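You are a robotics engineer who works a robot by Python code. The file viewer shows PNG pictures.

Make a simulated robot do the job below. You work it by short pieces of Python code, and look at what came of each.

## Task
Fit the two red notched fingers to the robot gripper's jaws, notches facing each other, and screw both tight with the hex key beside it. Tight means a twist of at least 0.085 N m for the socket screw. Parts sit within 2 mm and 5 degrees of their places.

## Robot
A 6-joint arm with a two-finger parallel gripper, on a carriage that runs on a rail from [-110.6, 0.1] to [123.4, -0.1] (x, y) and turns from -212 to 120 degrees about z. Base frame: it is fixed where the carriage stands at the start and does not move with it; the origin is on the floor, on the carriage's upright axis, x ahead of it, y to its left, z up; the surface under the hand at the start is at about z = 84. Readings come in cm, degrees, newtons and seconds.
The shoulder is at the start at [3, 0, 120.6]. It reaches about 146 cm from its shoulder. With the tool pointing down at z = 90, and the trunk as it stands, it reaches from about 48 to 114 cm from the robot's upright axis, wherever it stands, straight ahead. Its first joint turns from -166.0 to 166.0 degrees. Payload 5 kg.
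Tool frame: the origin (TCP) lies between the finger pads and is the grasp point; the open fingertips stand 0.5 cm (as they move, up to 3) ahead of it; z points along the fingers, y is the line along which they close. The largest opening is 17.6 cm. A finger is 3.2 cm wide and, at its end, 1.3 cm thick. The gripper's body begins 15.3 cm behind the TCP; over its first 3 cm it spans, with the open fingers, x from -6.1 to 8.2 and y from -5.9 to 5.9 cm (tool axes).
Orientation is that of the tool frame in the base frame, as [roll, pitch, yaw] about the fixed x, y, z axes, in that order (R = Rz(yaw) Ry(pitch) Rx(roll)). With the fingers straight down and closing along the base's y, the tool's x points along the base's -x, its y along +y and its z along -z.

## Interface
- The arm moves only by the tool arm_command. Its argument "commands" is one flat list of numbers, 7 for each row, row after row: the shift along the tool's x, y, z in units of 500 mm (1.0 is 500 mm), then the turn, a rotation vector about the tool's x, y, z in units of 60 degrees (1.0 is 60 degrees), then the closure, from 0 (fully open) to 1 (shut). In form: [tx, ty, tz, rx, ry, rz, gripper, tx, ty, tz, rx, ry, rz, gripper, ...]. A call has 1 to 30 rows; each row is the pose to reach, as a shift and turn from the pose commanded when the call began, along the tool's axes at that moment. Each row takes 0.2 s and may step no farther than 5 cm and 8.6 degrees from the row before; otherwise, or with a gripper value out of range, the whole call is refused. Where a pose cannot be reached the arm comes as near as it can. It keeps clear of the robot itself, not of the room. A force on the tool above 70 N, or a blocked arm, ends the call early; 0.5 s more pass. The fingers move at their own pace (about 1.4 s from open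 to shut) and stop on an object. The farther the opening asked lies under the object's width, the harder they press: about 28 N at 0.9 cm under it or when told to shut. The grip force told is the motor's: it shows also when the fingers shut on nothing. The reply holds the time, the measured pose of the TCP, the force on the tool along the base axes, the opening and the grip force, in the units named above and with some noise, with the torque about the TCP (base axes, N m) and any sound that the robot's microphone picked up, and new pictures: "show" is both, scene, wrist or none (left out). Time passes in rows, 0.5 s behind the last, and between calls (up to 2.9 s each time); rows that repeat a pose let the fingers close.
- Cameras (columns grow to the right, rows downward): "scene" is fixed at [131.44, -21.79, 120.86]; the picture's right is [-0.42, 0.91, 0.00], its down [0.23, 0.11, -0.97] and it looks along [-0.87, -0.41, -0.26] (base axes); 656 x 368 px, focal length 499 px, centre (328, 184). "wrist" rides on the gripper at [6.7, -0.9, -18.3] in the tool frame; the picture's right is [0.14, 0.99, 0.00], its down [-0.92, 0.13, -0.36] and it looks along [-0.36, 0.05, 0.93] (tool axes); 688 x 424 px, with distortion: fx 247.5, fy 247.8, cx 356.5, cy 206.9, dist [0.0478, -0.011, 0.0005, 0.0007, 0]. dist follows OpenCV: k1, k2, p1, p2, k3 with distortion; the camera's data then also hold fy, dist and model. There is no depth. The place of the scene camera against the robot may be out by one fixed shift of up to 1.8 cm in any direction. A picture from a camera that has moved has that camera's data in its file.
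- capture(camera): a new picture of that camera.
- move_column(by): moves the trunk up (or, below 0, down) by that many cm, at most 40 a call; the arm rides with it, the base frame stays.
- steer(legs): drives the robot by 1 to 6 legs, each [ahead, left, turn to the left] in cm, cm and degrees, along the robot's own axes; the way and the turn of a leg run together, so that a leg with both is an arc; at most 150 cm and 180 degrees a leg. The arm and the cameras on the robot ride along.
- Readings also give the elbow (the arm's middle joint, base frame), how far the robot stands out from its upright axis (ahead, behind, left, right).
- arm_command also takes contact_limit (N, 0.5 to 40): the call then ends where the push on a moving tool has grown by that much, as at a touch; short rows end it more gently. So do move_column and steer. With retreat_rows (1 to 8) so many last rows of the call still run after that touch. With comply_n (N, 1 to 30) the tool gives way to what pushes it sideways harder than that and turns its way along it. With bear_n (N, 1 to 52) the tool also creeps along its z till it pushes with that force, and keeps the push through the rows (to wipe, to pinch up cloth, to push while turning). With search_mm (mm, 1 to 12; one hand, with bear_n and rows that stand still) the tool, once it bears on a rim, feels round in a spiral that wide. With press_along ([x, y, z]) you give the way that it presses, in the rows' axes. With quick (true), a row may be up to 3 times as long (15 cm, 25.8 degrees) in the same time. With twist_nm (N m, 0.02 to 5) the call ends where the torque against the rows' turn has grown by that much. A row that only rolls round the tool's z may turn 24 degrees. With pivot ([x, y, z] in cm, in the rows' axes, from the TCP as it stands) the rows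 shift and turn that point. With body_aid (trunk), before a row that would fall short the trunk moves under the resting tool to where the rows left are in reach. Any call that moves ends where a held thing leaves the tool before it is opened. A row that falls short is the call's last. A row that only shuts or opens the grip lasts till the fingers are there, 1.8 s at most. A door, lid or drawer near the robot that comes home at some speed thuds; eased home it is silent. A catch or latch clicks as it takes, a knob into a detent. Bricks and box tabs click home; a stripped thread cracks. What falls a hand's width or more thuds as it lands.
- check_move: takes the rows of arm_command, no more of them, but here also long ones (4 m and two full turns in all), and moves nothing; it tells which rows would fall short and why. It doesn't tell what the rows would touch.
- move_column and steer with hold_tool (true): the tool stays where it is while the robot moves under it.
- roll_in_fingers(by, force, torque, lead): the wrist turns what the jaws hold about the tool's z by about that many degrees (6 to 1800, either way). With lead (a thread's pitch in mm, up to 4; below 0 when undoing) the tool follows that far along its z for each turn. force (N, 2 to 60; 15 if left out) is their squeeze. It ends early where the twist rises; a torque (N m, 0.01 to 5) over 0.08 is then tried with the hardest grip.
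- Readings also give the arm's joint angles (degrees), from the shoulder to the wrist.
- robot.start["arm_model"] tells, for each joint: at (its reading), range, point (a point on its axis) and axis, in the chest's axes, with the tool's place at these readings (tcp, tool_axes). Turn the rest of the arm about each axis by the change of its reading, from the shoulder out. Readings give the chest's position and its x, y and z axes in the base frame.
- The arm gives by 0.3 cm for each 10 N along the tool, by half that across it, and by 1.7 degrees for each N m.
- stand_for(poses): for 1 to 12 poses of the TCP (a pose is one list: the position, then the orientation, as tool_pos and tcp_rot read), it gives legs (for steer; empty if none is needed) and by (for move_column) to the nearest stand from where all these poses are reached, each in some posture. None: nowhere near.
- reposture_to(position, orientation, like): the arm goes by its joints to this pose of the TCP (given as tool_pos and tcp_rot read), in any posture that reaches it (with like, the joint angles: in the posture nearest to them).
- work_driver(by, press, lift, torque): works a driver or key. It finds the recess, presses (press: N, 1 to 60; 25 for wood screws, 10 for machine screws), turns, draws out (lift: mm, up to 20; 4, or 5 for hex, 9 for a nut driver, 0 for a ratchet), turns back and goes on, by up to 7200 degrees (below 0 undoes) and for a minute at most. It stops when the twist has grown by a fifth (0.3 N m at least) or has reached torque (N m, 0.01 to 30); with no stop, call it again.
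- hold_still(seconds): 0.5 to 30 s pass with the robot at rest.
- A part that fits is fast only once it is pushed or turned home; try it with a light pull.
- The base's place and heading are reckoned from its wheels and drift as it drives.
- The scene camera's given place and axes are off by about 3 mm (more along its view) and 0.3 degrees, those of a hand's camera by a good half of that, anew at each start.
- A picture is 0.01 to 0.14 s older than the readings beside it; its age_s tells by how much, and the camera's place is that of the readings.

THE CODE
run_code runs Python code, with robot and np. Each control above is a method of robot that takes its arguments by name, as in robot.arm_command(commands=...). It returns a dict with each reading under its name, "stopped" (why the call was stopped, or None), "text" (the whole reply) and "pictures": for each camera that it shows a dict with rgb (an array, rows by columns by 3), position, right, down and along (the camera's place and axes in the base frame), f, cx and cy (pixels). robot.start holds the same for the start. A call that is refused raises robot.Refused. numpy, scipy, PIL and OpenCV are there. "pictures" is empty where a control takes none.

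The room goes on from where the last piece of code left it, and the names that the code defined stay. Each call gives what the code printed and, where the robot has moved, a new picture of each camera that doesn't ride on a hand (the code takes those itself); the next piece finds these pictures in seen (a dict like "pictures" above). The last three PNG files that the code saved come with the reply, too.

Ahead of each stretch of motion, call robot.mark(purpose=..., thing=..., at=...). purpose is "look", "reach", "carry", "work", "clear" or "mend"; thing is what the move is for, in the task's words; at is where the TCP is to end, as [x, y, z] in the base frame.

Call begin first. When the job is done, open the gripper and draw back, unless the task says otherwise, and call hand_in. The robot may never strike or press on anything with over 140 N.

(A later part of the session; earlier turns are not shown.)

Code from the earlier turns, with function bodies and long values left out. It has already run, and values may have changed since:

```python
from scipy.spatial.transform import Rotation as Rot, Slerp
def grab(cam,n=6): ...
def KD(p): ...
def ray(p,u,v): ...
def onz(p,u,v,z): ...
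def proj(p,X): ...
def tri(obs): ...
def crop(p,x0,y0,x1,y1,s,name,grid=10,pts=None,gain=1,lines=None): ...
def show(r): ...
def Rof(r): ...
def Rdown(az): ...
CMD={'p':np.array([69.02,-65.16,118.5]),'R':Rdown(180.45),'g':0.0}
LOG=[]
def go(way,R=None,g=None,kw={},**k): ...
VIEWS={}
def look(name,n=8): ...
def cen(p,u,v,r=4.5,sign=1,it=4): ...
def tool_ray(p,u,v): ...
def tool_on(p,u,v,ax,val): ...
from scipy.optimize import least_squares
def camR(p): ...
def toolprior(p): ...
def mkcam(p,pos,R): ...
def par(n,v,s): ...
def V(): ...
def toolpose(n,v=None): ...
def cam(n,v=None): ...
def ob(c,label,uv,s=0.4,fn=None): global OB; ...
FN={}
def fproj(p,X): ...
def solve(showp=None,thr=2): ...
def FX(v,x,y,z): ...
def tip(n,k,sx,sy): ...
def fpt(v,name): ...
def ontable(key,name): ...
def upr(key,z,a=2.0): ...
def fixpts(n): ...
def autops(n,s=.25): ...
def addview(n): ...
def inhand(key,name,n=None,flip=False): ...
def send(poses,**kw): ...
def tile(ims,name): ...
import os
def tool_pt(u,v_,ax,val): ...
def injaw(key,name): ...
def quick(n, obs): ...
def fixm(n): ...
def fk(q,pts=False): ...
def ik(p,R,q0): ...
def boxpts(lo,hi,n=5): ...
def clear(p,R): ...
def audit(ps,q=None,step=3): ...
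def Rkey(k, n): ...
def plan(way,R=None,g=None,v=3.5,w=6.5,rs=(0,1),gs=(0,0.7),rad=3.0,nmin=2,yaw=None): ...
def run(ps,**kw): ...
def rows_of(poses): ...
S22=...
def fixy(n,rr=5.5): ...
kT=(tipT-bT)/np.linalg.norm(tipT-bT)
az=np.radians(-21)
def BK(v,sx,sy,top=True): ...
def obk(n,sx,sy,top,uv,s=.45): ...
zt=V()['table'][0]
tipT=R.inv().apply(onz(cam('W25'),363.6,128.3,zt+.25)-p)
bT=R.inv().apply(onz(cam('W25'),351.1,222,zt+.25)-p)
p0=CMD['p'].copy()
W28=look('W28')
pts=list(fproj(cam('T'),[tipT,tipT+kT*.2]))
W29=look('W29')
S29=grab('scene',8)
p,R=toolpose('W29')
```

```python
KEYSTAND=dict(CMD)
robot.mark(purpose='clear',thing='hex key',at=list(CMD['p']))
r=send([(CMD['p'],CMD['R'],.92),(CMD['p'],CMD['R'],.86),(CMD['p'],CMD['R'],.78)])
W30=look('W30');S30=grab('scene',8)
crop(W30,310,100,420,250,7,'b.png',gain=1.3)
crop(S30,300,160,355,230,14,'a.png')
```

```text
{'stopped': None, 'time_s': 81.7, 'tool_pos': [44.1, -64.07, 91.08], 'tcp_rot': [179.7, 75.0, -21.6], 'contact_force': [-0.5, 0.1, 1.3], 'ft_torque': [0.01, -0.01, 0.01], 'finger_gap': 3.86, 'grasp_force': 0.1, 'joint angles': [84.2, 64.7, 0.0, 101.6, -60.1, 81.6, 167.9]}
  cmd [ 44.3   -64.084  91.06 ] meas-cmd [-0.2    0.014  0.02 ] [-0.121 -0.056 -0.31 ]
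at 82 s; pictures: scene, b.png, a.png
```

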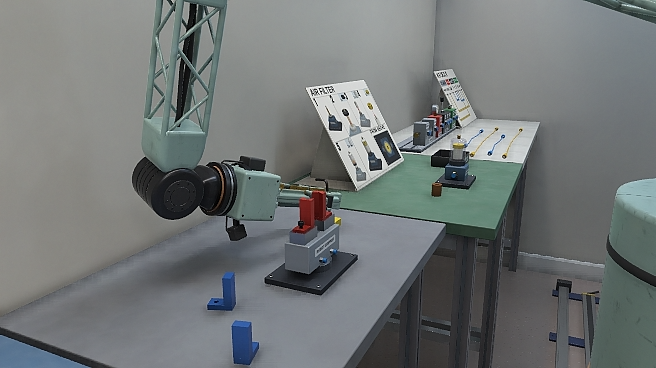

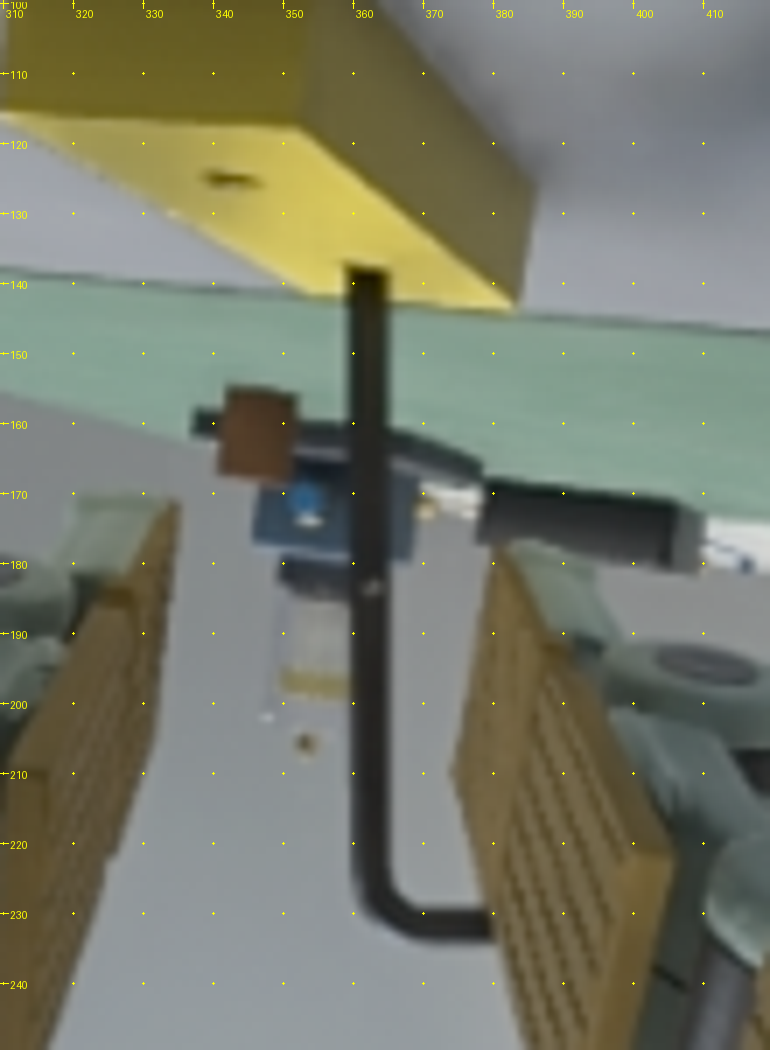

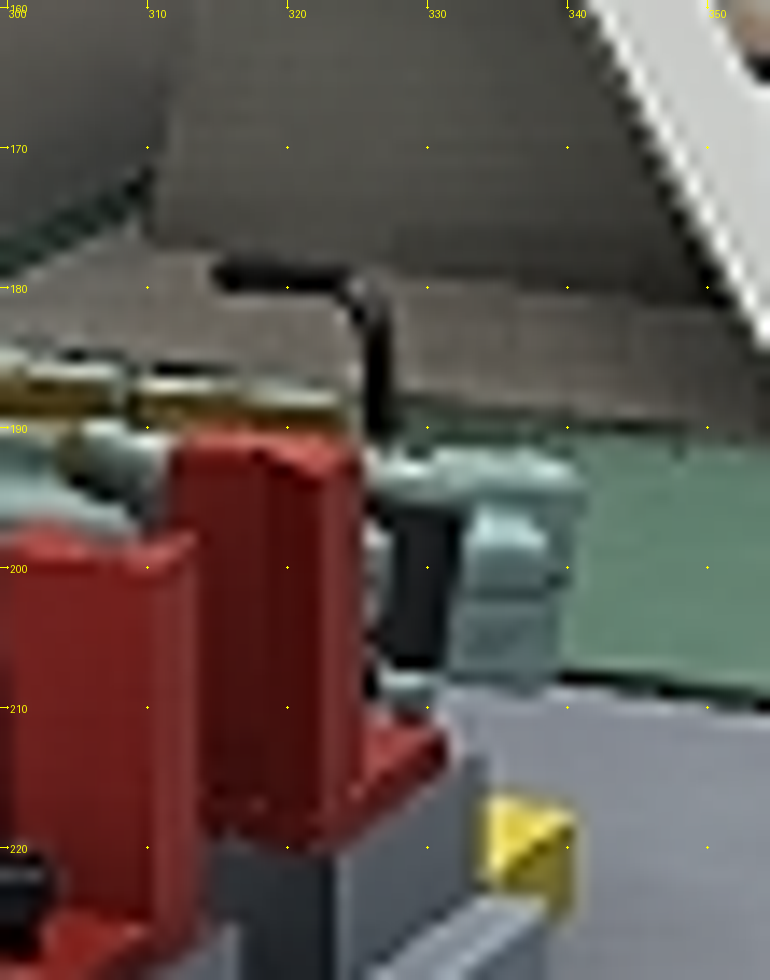

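```python
v=V()
p,R=quick('W30',[(v['H2'],(342.6,125.2),.3),(BK(v,1,-1),(352.3,117.6),.4),(BK(v,-1,-1),(383.6,143.9),.4)])
def keymodel(x):  # base x,y at block top; lean x,y; spin; height of bend along the key
    b=np.array([x[0],x[1],v['H1'][2]]);u=np.array([x[2],x[3],1.]);u/=np.linalg.norm(u)
    s=np.array([np.cos(x[4]),np.sin(x[4]),0]);s-=u*np.dot(s,u);s/=np.linalg.norm(s)
    return b,u,s,b+x[5]*u
def linedist(c,A,B,uv):
    a,b=fproj(c,np.array([A,B]));d=(b-a)/np.linalg.norm(b-a);e=np.array(uv)-a;return d[0]*e[1]-d[1]*e[0]
def fitkey(obs,x0):
    cs={o[0]:cam(o[0]) for o in obs}
    def f(x):
        b,u,s,t=keymodel(x);res=list((x[:2]-v['H1'][:2]-x[2:4]*.35)/0.03)+[(x[4]-x0[4])/.2,(x[5]-8.35)/.2]
        for n,kind,uv,sg in obs:
            c=cs[n]
            if kind=='bend': res+=list((fproj(c,t)[0]-uv)/sg)
            if kind=='end': res+=list((fproj(c,t+3.33*s)[0]-uv)/sg)
            if kind=='long': res.append(linedist(c,b,t,uv)/sg)
            if kind=='short': res.append(linedist(c,t,t+3*s,uv)/sg)
        return res
    z=least_squares(f,x0);b,u,s,t=keymodel(z.x)
    print('res',z.fun.round(1),'sd',np.sqrt(np.diag(np.linalg.inv(z.jac.T@z.jac))));print('base',b,'up',u,'lean',np.degrees(np.arccos(u[2])),'to',np.degrees(np.arctan2(u[1],u[0])),'short az',np.degrees(z.x[4]),'bend',t,z.x[5]);return z.x
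KO=[('W30','bend',(362.6,231.6),.3),('W30','long',(362,140),.25),('W30','long',(362.4,200),.25),('S','bend',(326.3,179.7),.4),('S','long',(326.6,187),.3),('S','end',(314.9,179),.5)]
kx=fitkey(KO,np.array([41.65,-62.96,-.05,-.12,np.radians(-111),8.35]))
def Raxial(u,s): z=-u;x=-s;return Rot.from_matrix(np.array([x,np.cross(z,x),z]).T)
b,u,s,top=keymodel(kx);Ra=Raxial(u,s);Pa=top.copy()
back=np.array([np.cos(az),np.sin(az),0])
ps3=plan([CMD['p']+3.2*back+[0,0,.4],CMD['p']+3*back+[0,0,8.5],Pa+u*7.5,Pa+u*4.5],Ra,0.86,rs=(0.25,0.92),w=8,v=2.6,rad=2,gs=(0.6,1),yaw=90);q=audit(ps3)
FING=np.r_[boxpts([-1.6,1.9,-1],[1.6,3.2,3.05],6),boxpts([-1.6,-3.2,-1],[1.6,-1.9,3.05],6)]
KP=np.r_[np.linspace(b,top,20),np.linspace(top,top+3.3*s,10)]
print([float(round(np.linalg.norm((p+R.apply(FING))[:,None]-KP,axis=2).min(),1)) for p,R,g in ps3])
print(robot.check_move(commands=rows_of(ps3))['text'])
```

```text
view W30 [-0.003  0.005  0.04   0.007  0.005  0.046] res [ 0.14   0.104 -0.327 -0.097  0.142  0.063]
res [ 0.1  0.1  0.1  0.2 -0.   0.2  0.2  0.  -0.4  0.2 -0.5  0.1  0.5] sd [0.028 0.019 0.01  0.004 0.047 0.03 ]
base [ 41.63  -63.001  85.525] up [-0.07  -0.125  0.99 ] lean 8.233641265132752 to -119.46268078288962 short az -109.53180302845288 bend [ 41.04  -64.046  93.82 ] 8.381649373907983
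0 [ 44.8 -64.3  91.1] [ 84.  65.   0. 101. -60.  82. 167.]
3 [ 47.2 -65.2  95.2] [ 82.  59.   0. 105. -61.  79. 165.]
6 [ 47.2 -65.2  97.3] [ 83.  47.   0. 120. -75.  58. 165.]
9 [ 46.6 -65.2  99.2] [ 90.  37.   0. 129. -91.  37. 159.]
12 [ 45.  -65.1 100.1] [101.  32.   0. 129. -84.  16. 125.]
15 [ 43.1 -65.1 100.6] [109.  32.   0. 120.  -4.  20.  22.]
18 [ 40.7 -64.9 100.3] [112.  38.   0. 107.   2.  43.  -3.]
20 [ 40.7 -64.6  98.3] [112.  39.   0. 108.   2.  41.  -4.]
21 rows; clearances {'fixture': 3.8, 'wall': 3.9, 'bench': 3.1, 'sign': 11.1, 'filter': 20.2, 'blue': 5.4, 'plate': 6.3}
[1.0, 2.0, 2.8, 3.4, 3.8, 4.0, 4.0, 4.1, 4.2, 4.2, 4.1, 3.9, 3.7, 3.6, 3.6, 3.7, 3.8, 4.1, 3.9, 2.7, 2.4]
every row is in reach
at 82 s; pictures: scene
```

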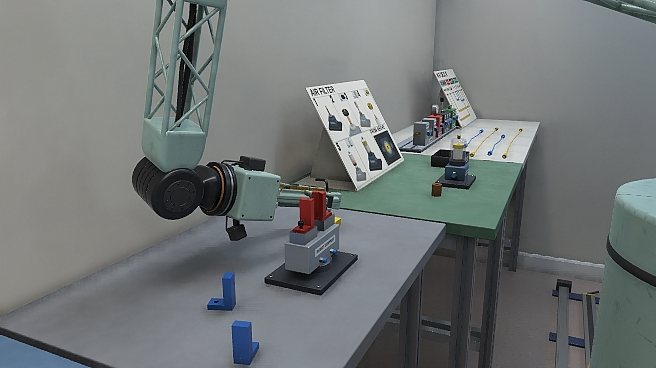

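```python
ps3=plan([CMD['p']+3.2*back+[0,0,.4],CMD['p']+3*back+[0,0,8.5],Pa+u*7.5,Pa+u*4.3],Ra,0.86,rs=(0.25,0.92),w=8,v=2.6,rad=2,gs=(0.6,1));q=audit(ps3,step=2)
dk=[float(round(np.linalg.norm((p+R.apply(FING))[:,None]-KP,axis=2).min(),1)) for p,R,g in ps3];print(dk)
txt=robot.check_move(commands=rows_of(ps3))['text'];print(txt)
cl=min(min(clear(p,R).values()) for p,R,g in ps3)
if cl>3 and min(dk[1:])>1.8 and txt.startswith('every'):
    robot.mark(purpose='reach',thing='hex key',at=list(Pa))
    r=run(ps3)
    W31=look('W31');S31=grab('scene',8)
    crop(W31,0,0,688,424,2,'a.png',grid=50,pts=fixpts('W31'))
    crop(W31,325,145,395,245,10,'b.png',gain=1.3,pts=fproj(cam('W31'),[b,top,top+3.33*s]))
    crop(S31,300,150,355,230,12,'c.png',pts=fproj(cam('S'),[b,b+2*u,top,top+3.33*s]))
```

```text
0 [ 44.8 -64.3  91.1] [ 84.  65.   0. 101. -60.  82. 167.]
2 [ 47.2 -65.2  93.1] [ 82.  63.   0. 100. -58.  84. 166.]
4 [ 47.2 -65.2  96. ] [ 82.  57.   0. 107. -61.  75. 158.]
6 [ 47.2 -65.2  97.3] [ 83.  50.   0. 113. -65.  65. 148.]
8 [ 46.9 -65.2  98.6] [ 85.  44.   0. 118. -67.  54. 136.]
10 [ 46.1 -65.1  99.7] [ 90.  39.   0. 120. -65.  43. 119.]
12 [ 44.9 -65.1 100.1] [ 96.  35.   0. 120. -55.  33.  94.]
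14 [ 43.6 -65.1 100.5] [102.  34.   0. 118. -34.  29.  58.]
16 [ 42.3 -65.  100.8] [107.  35.   0. 113. -11.  34.  22.]
18 [ 40.6 -64.8 100. ] [112.  38.   0. 107.   1.  43.  -3.]
20 [ 40.7 -64.6  98.1] [112.  39.   0. 108.   2.  41.  -4.]
21 rows; clearances {'fixture': 4.8, 'wall': 3.9, 'bench': 3.1, 'sign': 11.1, 'filter': 20.2, 'blue': 5.4, 'plate': 6.3}
[1.0, 1.9, 2.8, 3.3, 3.7, 4.0, 4.4, 4.6, 4.8, 4.8, 4.7, 4.6, 4.3, 4.2, 4.1, 4.1, 4.2, 4.3, 3.7, 2.6, 2.3]
every row is in reach
{'stopped': None, 'time_s': 86.2, 'tool_pos': [40.49, -64.52, 98.02], 'tcp_rot': [178.6, -8.2, 70.7], 'contact_force': [0.2, 0.0, -0.6], 'ft_torque': [0.01, -0.03, -0.01], 'finger_gap': 2.45, 'grasp_force': 0.0, 'joint angles': [112.4, 39.4, 0.0, 107.6, 1.6, 41.4, -3.8]}
  cmd [ 40.737 -64.583  98.076] meas-cmd [-0.247  0.063 -0.056] [0.102 0.01  0.034]
at 86 s; pictures: scene, a.png, b.png, c.png
```

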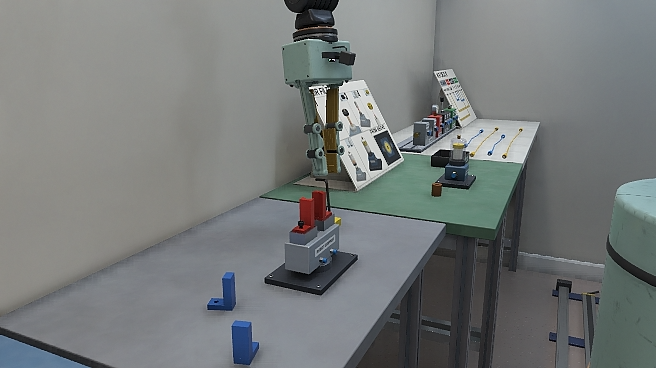

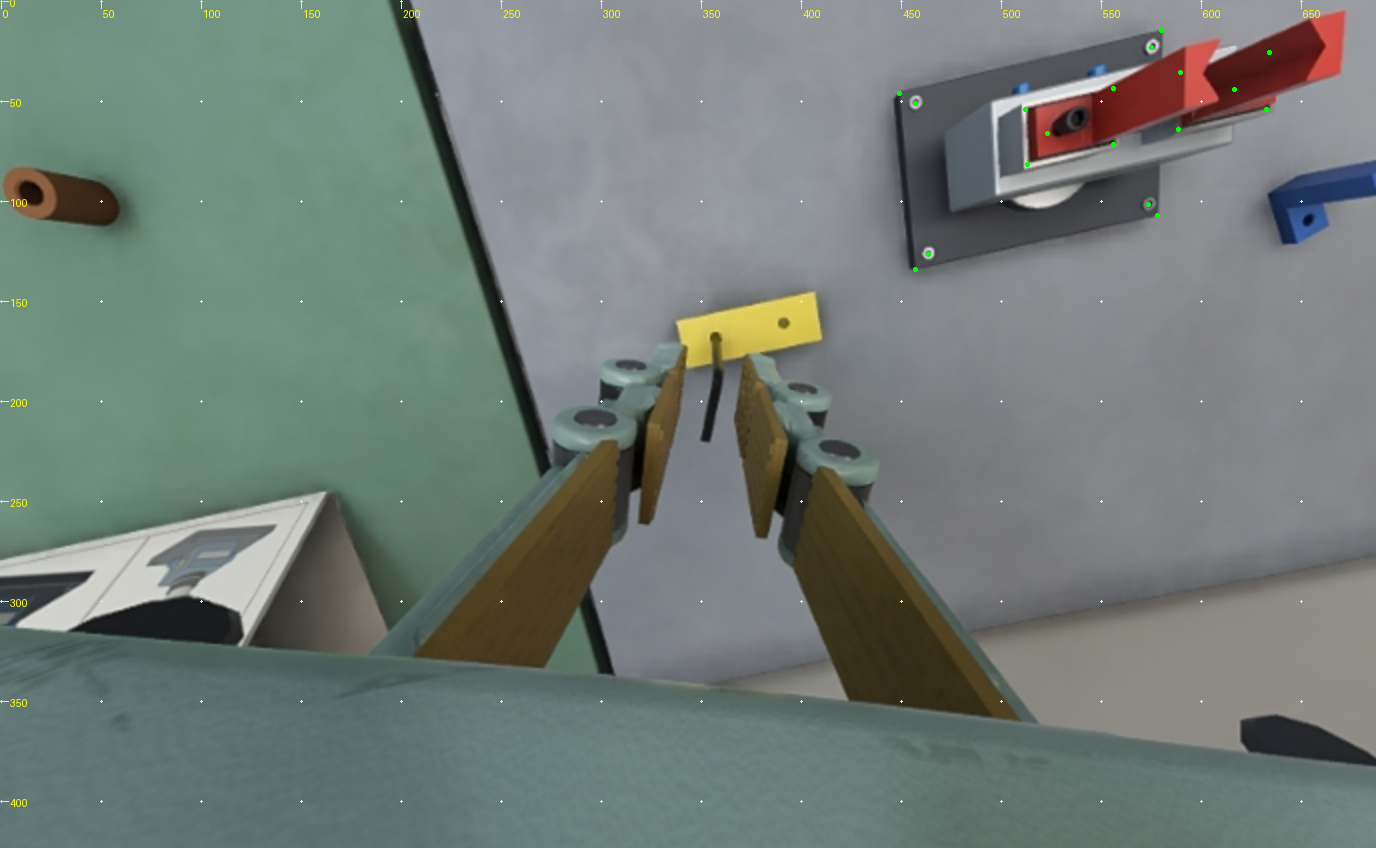

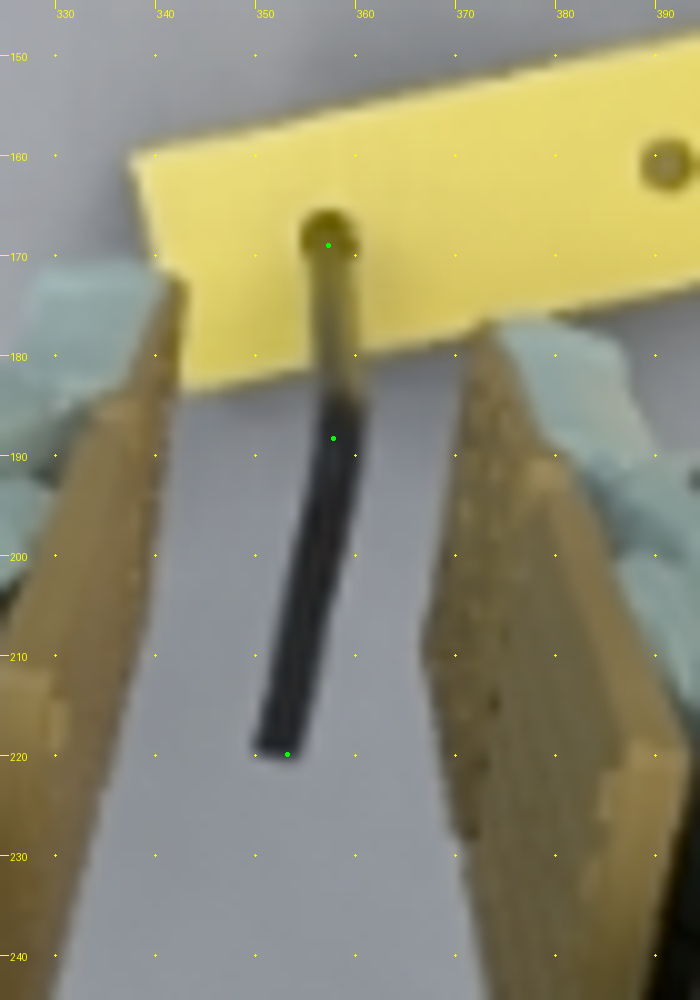

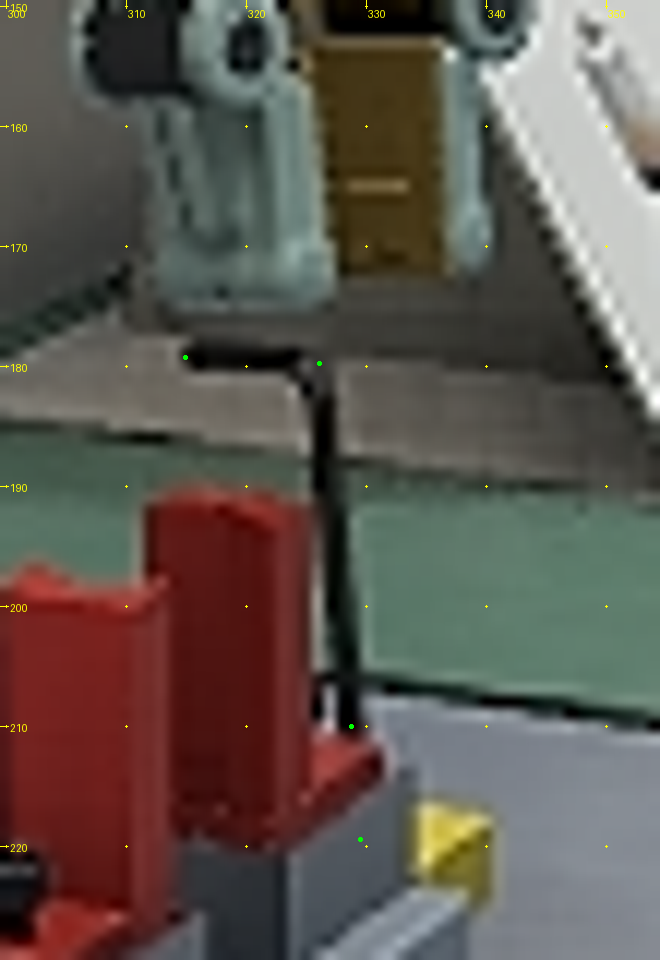

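```python
addview('W31');v=V()
for k in('ps_mn','ps_mp','ps_pp'): ob('W31',k,cen(W31,*fproj(cam('W31'),FN[k](v))[0],5.2,it=8),.3)
ob('W31','H2',cen(W31,391.3,161,4.8,-1),.3);obk('W31',-1,1,1,(337.6,159.7))
solve(['H1','v_W31','m_p','m_r','fix','hole']);v=V()
KO2=KO+[('W31','long',(358,178),.3),('W31','short',(358,192),.25),('W31','short',(355.3,205),.25),('W31','end',(352.1,220.3),.4),('S','long',(328.5,208),.3)]
kx=fitkey(KO2,kx);b,u,s,top=keymodel(kx)
p,R=toolpose('W31');dp=p-CMD['p'];dR=R*CMD['R'].inv();print(dp,dR.as_rotvec(degrees=True))
print('in tool',R.inv().apply(np.array([b,top,top+3.33*s])-p))
```

```text
m_p [ 0.072  0.018 -0.119] +- [0.028 0.028 0.046]
m_r [-0.061 -0.107  0.064] +- [0.056 0.057 0.059]
fix [ 62.391 -56.493  -0.045] +- [0.021 0.019 0.065]
hole [ 4.196 92.134] +- [0.013 0.051]
H1 [ 41.652 -62.953  85.527] +- [0.031 0.027 0.046]
v_W31 [ 0.006 -0.031 -0.023 -0.051  0.052  0.034] +- [0.039 0.039 0.05  0.115 0.096 0.078]
  res S Bul2 [-1.101  0.057]
chi2 176.2285230239707 n 522
res [-0.1 -0.2 -0.2 -0.   0.4  1.1 -0.1  0.3 -1.3  0.8  0.5  0.5  0.8 -0.1
 -0.6 -0.2  0.7 -1.9  0.2] sd [0.026 0.018 0.005 0.003 0.013 0.026]
base [ 41.627 -63.005  85.527] up [-0.061 -0.13   0.99 ] lean 8.245463344759095 to -115.3421711994476 short az -112.14465004485673 bend [ 41.115 -64.087  93.788] 8.347542538164461
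[-0.216  0.14  -0.085] [ 0.146 -0.031 -0.009]
in tool [[-0.084  0.255 12.592]
 [-0.076  0.337  4.245]
 [-3.402  0.18   4.24 ]]
at 86 s; pictures: none, as the robot has not moved
```

```python
Ra=Rot.from_rotvec([-.1,0,0],degrees=True)*Raxial(u,s);Pa=top-np.array([-.15,.12,-.06])
robot.mark(purpose='reach',thing='hex key',at=list(top))
r=run(plan([Pa+u*3.4,Pa],Ra,0.915,rs=(0,0.3),v=1.3,rad=.4,gs=(0.5,1)))
W32=look('W32');S32=grab('scene',8)
def fixall(n,ks=('ps_mn','ps_mp','H2')):
    v=V();o=[];c=cam(n)
    for k in ks:
        X=v[k] if k[0]=='H' else FN[k](v);d=np.dot(X-c['position'],c['along'])
        o.append((X,cen(VIEWS[n],*fproj(c,X)[0],0.36*247.5/d+2.1,-1 if k[0]=='H' else 1,it=8),.25))
    return quick(n,o)
p,R=fixall('W32')
print('in tool',R.inv().apply(np.array([b-.93*u,top,top+3.33*s])-p))
crop(W32,325,145,395,245,10,'b.png',gain=1.3,pts=fproj(cam('T'),[[0,0,0],[0,0,4],[0,0,8.35],[-3.33,0,0]]))
crop(S32,300,150,355,230,12,'c.png',pts=fproj(cam('S'),[b,b+2*u,top,top+3.33*s]))
```

```text
{'stopped': None, 'time_s': 87.6, 'tool_pos': [41.15, -64.13, 93.8], 'tcp_rot': [179.5, -8.1, 68.3], 'contact_force': [0.4, -0.1, -0.1], 'ft_torque': [-0.01, 0.01, 0.0], 'finger_gap': 1.49, 'grasp_force': 0.1, 'joint angles': [111.8, 42.0, 0.0, 109.1, 1.0, 37.0, -0.3]}
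  cmd [ 41.265 -64.207  93.848] meas-cmd [-0.115  0.077 -0.048] [-0.035  0.02   0.373]
view W32 [-0.047 -0.063 -0.005 -0.058  0.036 -0.032] res [ 0.088  0.136 -0.086 -0.024 -0.051  0.018]
in tool [[ 0.04  -0.036  9.317]
 [ 0.023 -0.027  0.039]
 [-3.307 -0.042  0.046]]
at 88 s; pictures: scene, b.png, c.png
```

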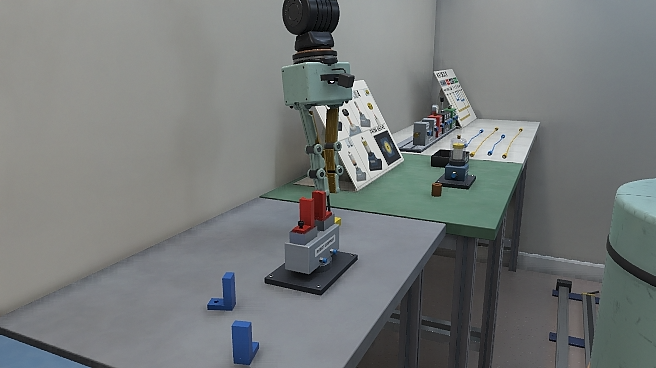

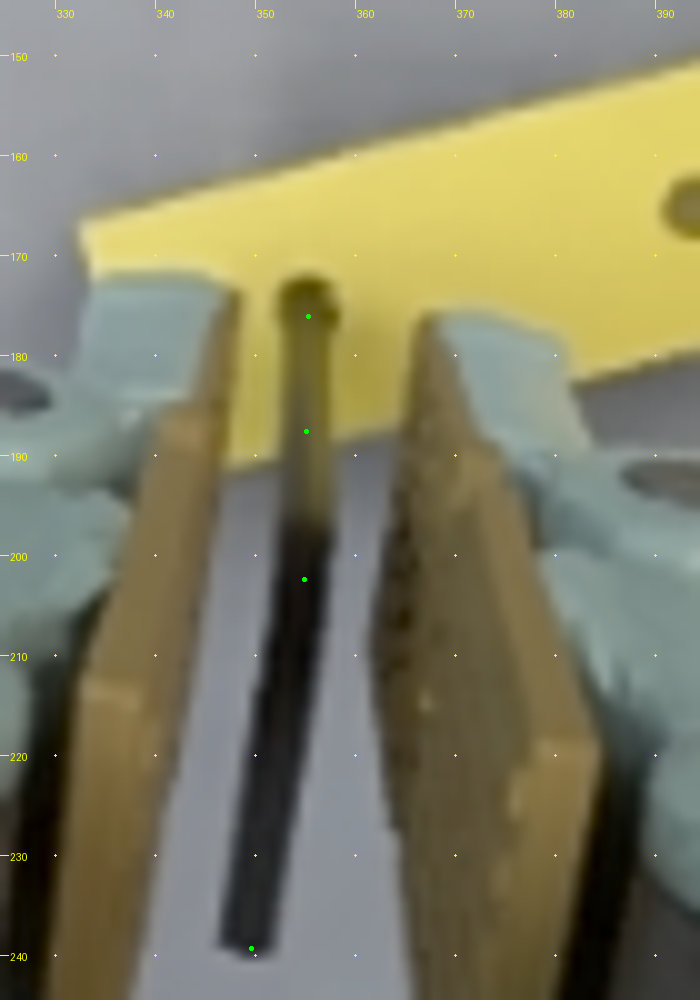

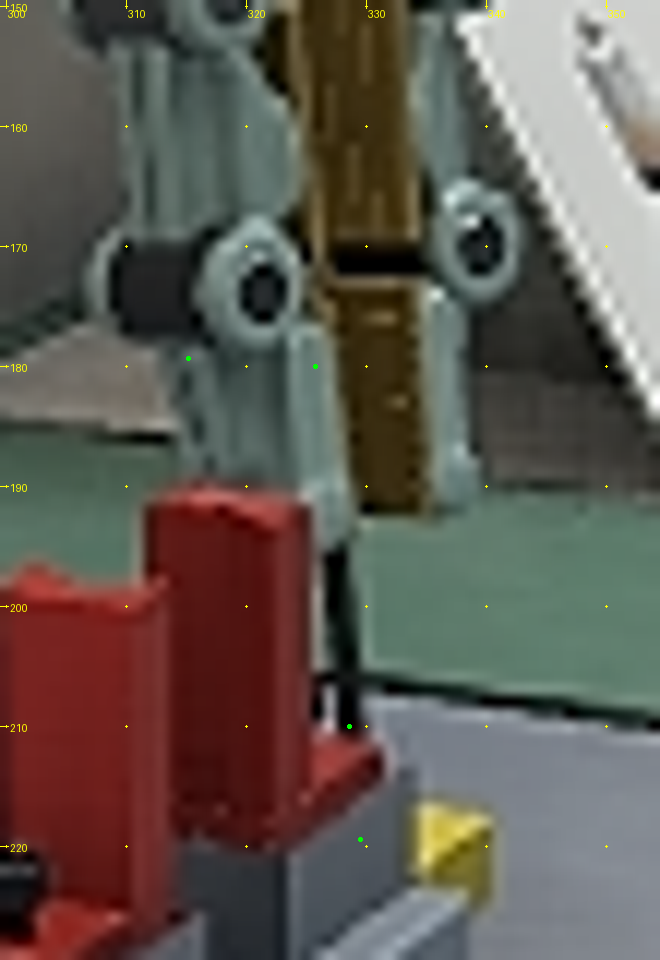

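```python
r=send([(CMD['p'],CMD['R'],1.0)])
KEYAX=dict(CMD)
W33=look('W33')
crop(W33,325,145,395,245,10,'a.png',gain=1.3,pts=fproj(cam('T'),[[0,0,0],[0,0,4],[0,0,8.35],[-3.33,0,0]]))
HP=FN['hole_p'](V());HM=FN['hole_m'](V());print(HP,HM)
if 0.35<r['finger_gap']<0.75 and np.linalg.norm(r['contact_force'])<6:
    t=np.array([HP[0]+.08,HP[1],103.85])
    robot.mark(purpose='carry',thing='hex key',at=list(t))
    ps=plan([CMD['p']+u*6.5,[52,-61,108.5],[t[0]+.3,t[1]-.5,108.8],t],Rdown(75),rs=(0.1,0.7),v=3.2,rad=3);q=audit(ps)
    print([(p+R.apply([0,0,9.25])).round(1) for p,R,g in ps])
    r=run(ps)
    W34=look('W34');S34=grab('scene',12);p,R=toolpose('W34')
    crop(W34,270,125,410,245,8,'b.png',gain=1.3,pts=list(fproj(cam('T'),[[0,0,9.25]]))+list(fixpts('W34')))
    crop(S34,275,160,335,245,11,'c.png',pts=fproj(cam('S'),p+R.apply([[0,0,4],[0,0,6],[0,0,9.25]])))
```

```text
{'stopped': None, 'time_s': 88.4, 'tool_pos': [41.15, -64.11, 93.76], 'tcp_rot': [179.5, -8.1, 67.8], 'contact_force': [-0.7, -0.5, 0.0], 'ft_torque': [-0.01, 0.04, 0.02], 'finger_gap': 0.46, 'grasp_force': 25.0, 'joint angles': [111.8, 42.0, 0.0, 109.2, 1.0, 36.9, -0.1]}
  cmd [ 41.265 -64.207  93.848] meas-cmd [-0.115  0.097 -0.088] [-0.034  0.02  -0.127]
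[ 66.588 -56.496  92.134] [ 58.195 -56.49   92.134]
0 [ 41.2 -64.3  94.5] [112.  42.   0. 109.   1.  38.   0.]
3 [ 43.  -64.3 101.8] [110.  36.   0. 109.   1.  42.   1.]
6 [ 50.3 -61.6 107.2] [105.  28.   0. 116.   1.  39.   3.]
9 [ 59.2 -59.1 108.6] [ 97.  23.   0. 123.  -0.  34.   9.]
12 [ 66.8 -56.8 106.4] [ 89.  23.   0. 127.  -0.  29.  16.]
14 [ 66.7 -56.5 103.8] [ 90.  25.   0. 129.  -0.  26.  16.]
15 rows; clearances {'fixture': 7.2, 'wall': 11.4, 'bench': 10.7, 'sign': 11.3, 'filter': 20.4, 'blue': 17.0, 'plate': 14.3}
[array([ 41.8, -63.1,  85.3]), array([ 41.7, -63.4,  87.2]), array([ 41.8, -63.6,  90.2]), array([ 43.5, -63.2,  92.7]), array([ 45.8, -62.5,  94.5]), array([ 48.2, -61.8,  96.2]), array([ 50.5, -61.2,  98. ]), array([ 53.3, -60.5,  99.1]), array([ 56.2, -59.8,  99.3]), array([ 59.2, -59.1,  99.4]), array([ 62.3, -58.2,  99.5]), array([ 65.4, -57.4,  99.4]), array([ 66.8, -56.8,  97.1]), array([ 66.7, -56.6,  95.2]), array([ 66.7, -56.5,  94.6])]
{'stopped': None, 'time_s': 91.9, 'tool_pos': [66.76, -56.55, 103.6], 'tcp_rot': [180.0, 0.0, 75.1], 'contact_force': [-0.2, -0.6, -1.0], 'ft_torque': [-0.04, 0.08, -0.02], 'finger_gap': 0.46, 'grasp_force': 24.8, 'joint angles': [89.6, 25.3, 0.0, 128.8, 0.0, 25.9, 15.7]}
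  cmd [ 66.668 -56.496 103.85 ] meas-cmd [ 0.092 -0.054 -0.25 ] [-0.  -0.   0.1]
at 92 s; pictures: scene, a.png, b.png, c.png
```

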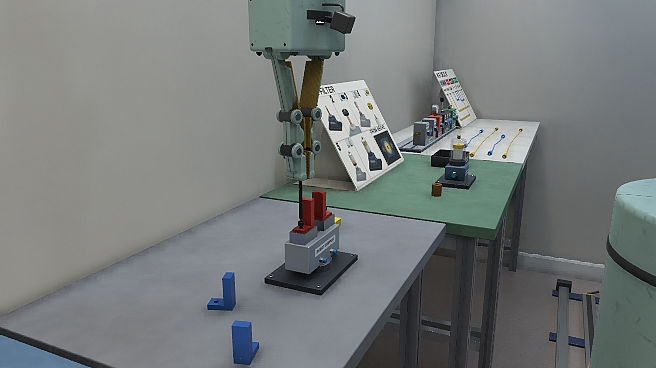

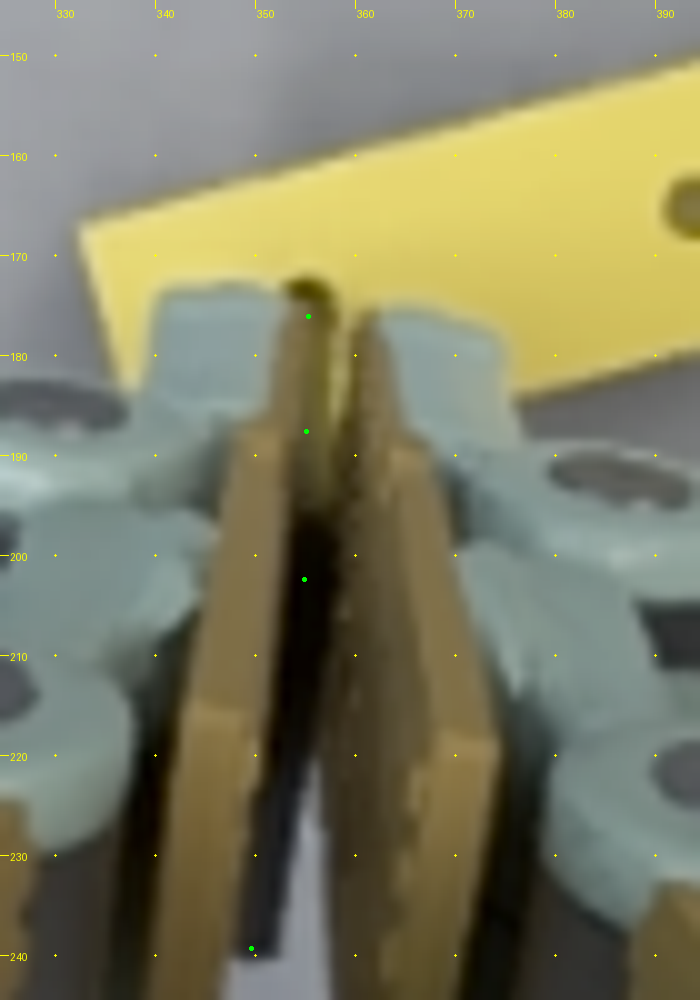

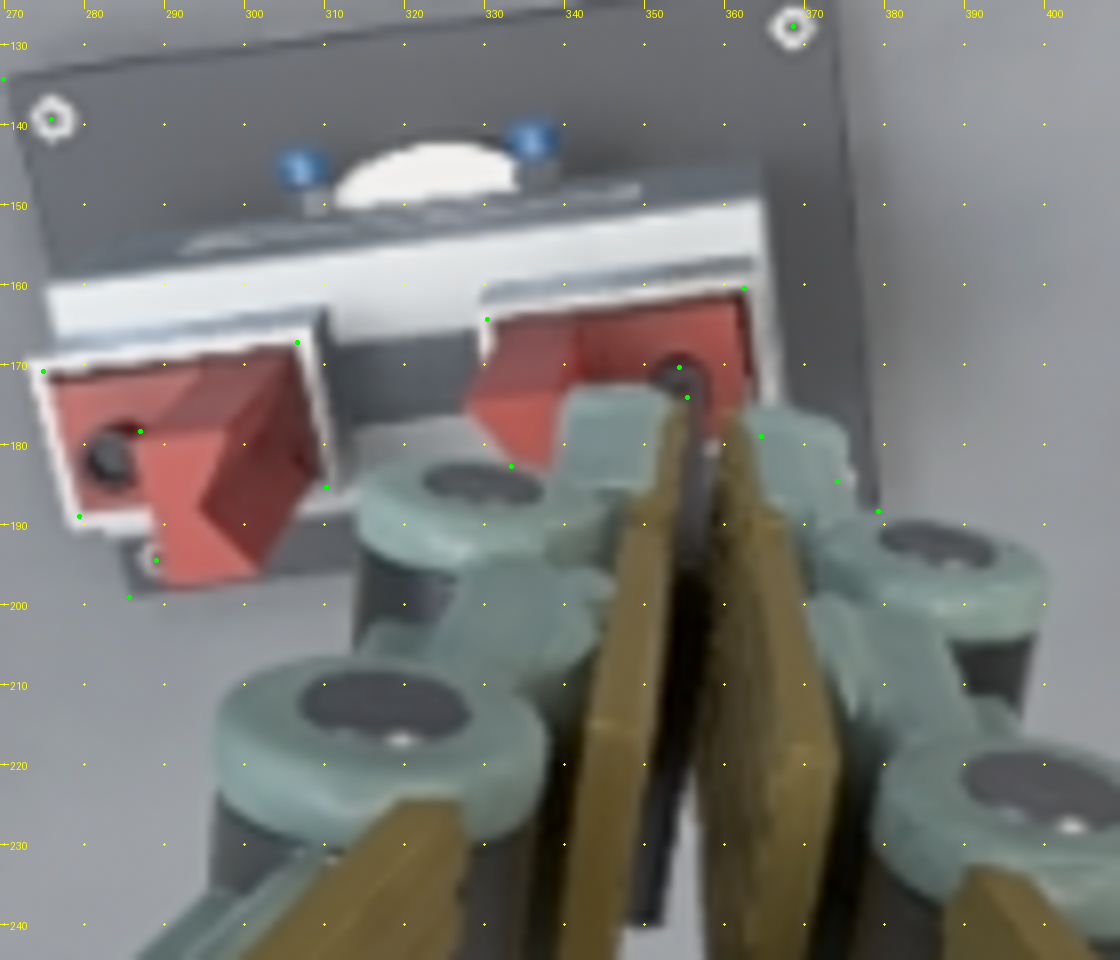

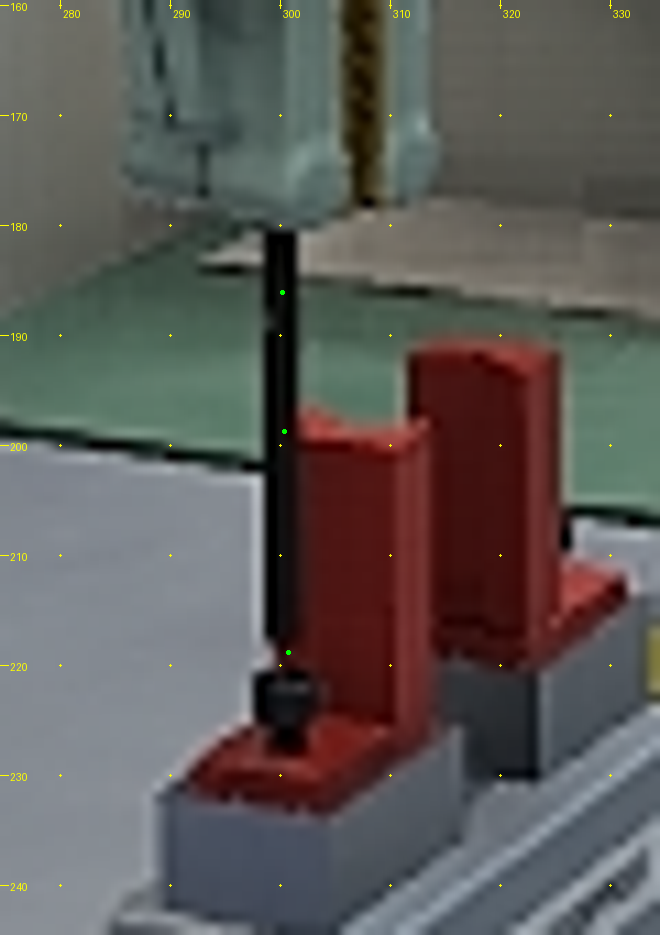

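```python
p,R=fixall('W34',('ps_mp','ps_pp'))
print('tip',p+R.apply([0.03,0,9.25]),'hole',HP,'head by wrist',onz(cam('W34'),354.6,173.2,93.9),'far head',onz(cam('W34'),283.6,182.2,93.93))
print('head z by scene',[ (z,fproj(cam('S'),[HP[0],HP[1],z])) for z in(93.85,93.95)])
g=S34['rgb'].astype(float)[...,0]
for row in(185,190,195,205,212,216,223,224): print(row,g[row,295:306].astype(int))
```

```text
view W34 [-0.     0.     0.023  0.008  0.019  0.011] res [-0.155  0.061  0.153 -0.039]
tip [ 66.733 -56.39   94.405] hole [ 66.588 -56.496  92.134] head by wrist [ 66.632 -56.415  93.9  ] far head [ 58.256 -56.48   93.93 ]
head z by scene [(93.85, array([[300.763, 221.771]])), (93.95, array([[300.754, 221.161]]))]
185 [73 73 65 66  0 16  0 63 59 59 74]
190 [75 75 80 85  1 14  1 72 77 69 68]
195 [ 96  96 100 110   0  16   0  93  98  88  87]
205 [133 134 136 173   0  17  20  55  68  74  77]
212 [133 133 134 169   0  17  21  50  68  75  77]
216 [129 129 130 165   0  17  23  48  72  78  79]
223 [133 138 152   2   9  16  17  14  28  63  58]
224 [134 140 158   4  12  20  21  21  34  60  57]
at 92 s; pictures: none, as the robot has not moved
```

```python
robot.mark(purpose='work',thing='socket screw, with the hex key',at=[66.6,-56.48,102.5])
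r=send([(CMD['p']+[-.11,-.04,0],CMD['R'],1.0)])
def drive(**k):
    r=robot.work_driver(**k);print(r['text'])
    CMD.update(p=np.array(r['tool_pos'],float),R=Rof(r),g=1.0);LOG.append((dict(CMD),{k:v for k,v in r.items() if k!='pictures'}));return r
r=drive(by=2400,press=10,lift=5,torque=0.13)
W35=look('W35');S35=grab('scene',12);p,R=toolpose('W35')
crop(W35,270,105,430,255,7,'b.png',gain=1.3,pts=list(fproj(cam('T'),[[0,0,9.25],[-3.33,0,0]]))+list(fixpts('W35')))
crop(S35,275,160,335,245,11,'c.png',pts=fproj(cam('S'),p+R.apply([[0,0,4],[0,0,6],[0,0,9.25]])))
```

```text
{'stopped': None, 'time_s': 92.4, 'tool_pos': [66.57, -56.46, 103.73], 'tcp_rot': [180.0, 0.0, 75.1], 'contact_force': [-0.4, 0.6, 0.2], 'ft_torque': [0.03, -0.02, 0.02], 'finger_gap': 0.46, 'grasp_force': 25.3, 'joint angles': [89.8, 25.3, 0.0, 128.6, 0.0, 26.0, 15.5]}
  cmd [ 66.558 -56.536 103.85 ] meas-cmd [ 0.012  0.076 -0.12 ] [-0.  -0.   0.1]
time_s: 155.2
tool_pos: [66.4, -56.45, 103.07]
tcp_rot: [179.7, 0.3, 88.2]
contact_force: [-1.1, 0.5, 0.1]
ft_torque: [0.0, 0.0, -0.01]
finger_gap: 0.46
grasp_force: 24.8
joint angles: [90.0, 25.9, 0.0, 129.2, 0.6, 24.6, 1.6]
elbow: [66.01, -32.57, 177.13]
trunk travel left (down, up): [-17.3, 17.7]
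robot x, y, heading: [62.73, -0.37, 0.5]
stands out: [83.6, 196.6, 33.0, 62.5]
chest position: [62.79, 0.04, 120.51]
chest axes: [[1.0, 0.0074, 0.0], [-0.0074, 1.0, 0.0], [0.0, 0.0, 1.0]]
turned: 384.0
stopped: the bit has found no recess
at 155 s; pictures: scene, b.png, c.png
```

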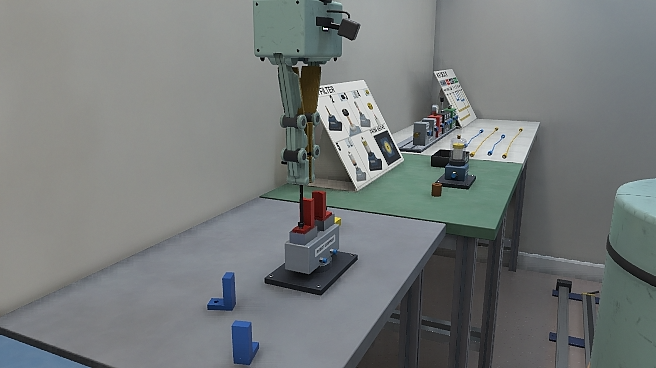

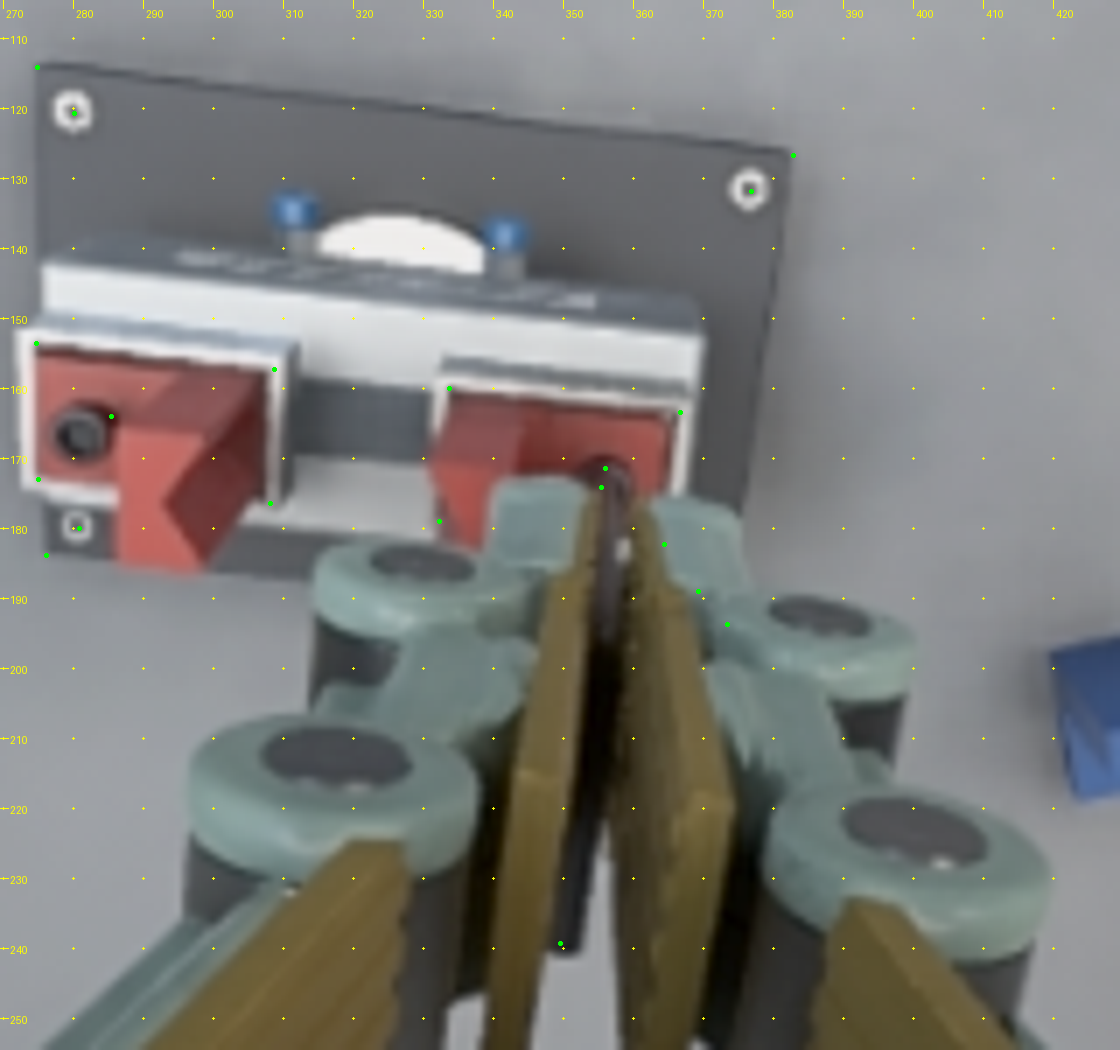

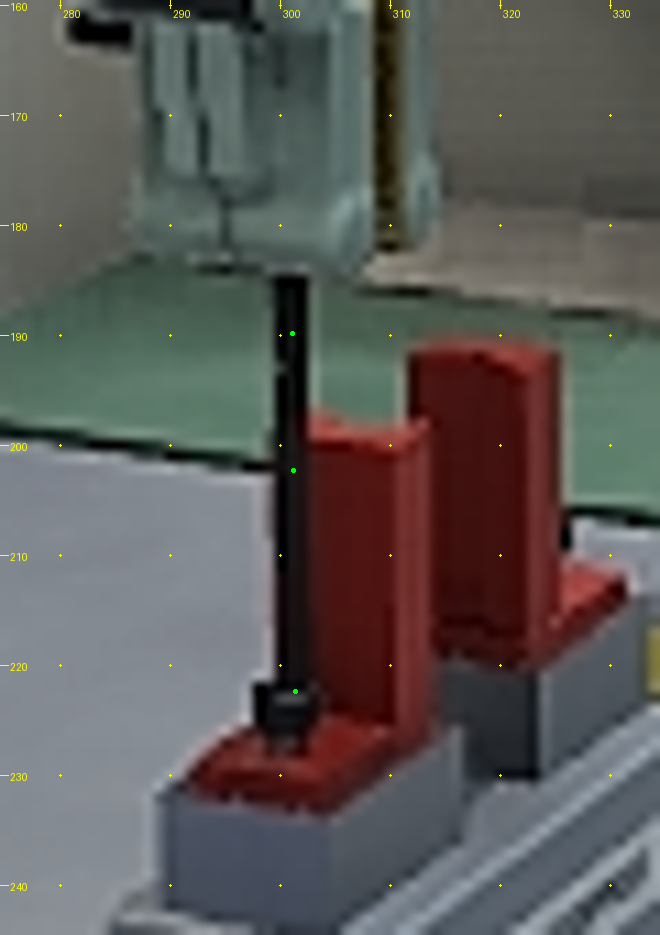

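```python
p,R=fixall('W35',('ps_mp','ps_pp','ps_mn'))
print('tcp',p,'tip',p+R.apply([0.0,0,9.2]),'hole',HP,'lean',(R*Rdown(88.2).inv()).as_rotvec(degrees=True))
ims=[crop(S,290,210,312,234,20,'t.png',gain=1.8,grid=5) for S in(S22,S34,S35)];tile(ims,'a.png')
ring=lambda c,X,r_,ex=np.eye(3):fproj(c,np.array([X+r_*(np.cos(t)*ex[0]+np.sin(t)*ex[1]) for t in np.linspace(0,2*np.pi,13)]))
ims=[crop(VIEWS[n],344,162,368,200,20,'t.png',gain=1.6,grid=5,pts=list(ring(cam(n),np.array([HP[0],HP[1],z]),.5)),lines=[ring(cam('T'),np.array([0,0,9.2]),.27)]) for n,z in(('W34',93.92),('W35',93.82))];tile(ims,'b.png');os.remove('t.png')
for S in(S22,S34,S35): print(S['rgb'][217:231,298,0].astype(int),S['rgb'][217:231,303,0].astype(int))
```

```text
view W35 [ 0.104 -0.077  0.203 -0.25   0.055  0.411] res [ 0.372 -1.386  0.036 -0.738 -0.195  2.736]
tcp [ 66.556 -56.474 103.189] tip [ 66.592 -56.558  93.99 ] hole [ 66.588 -56.496  92.134] lean [-0.521 -0.226  0.398]
[137 135 140 159  37   0   1   7  52 133 143 144 148  68] [104 101 100  94  66  44  31  36  88 141 140 129 142 150]
[158 150 144 162  31   0   2   4  36  91 102 106 114  63] [ 74  75  74  70  48  41  28  34  69 110 113 105 117 123]
[135 134 137 138 164   0   0   1  11  50 104 105 109  64] [ 42  41  41  39  32  53  24  21  32  73 101 100 116 115]
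at 155 s; pictures: a.png, b.png
```

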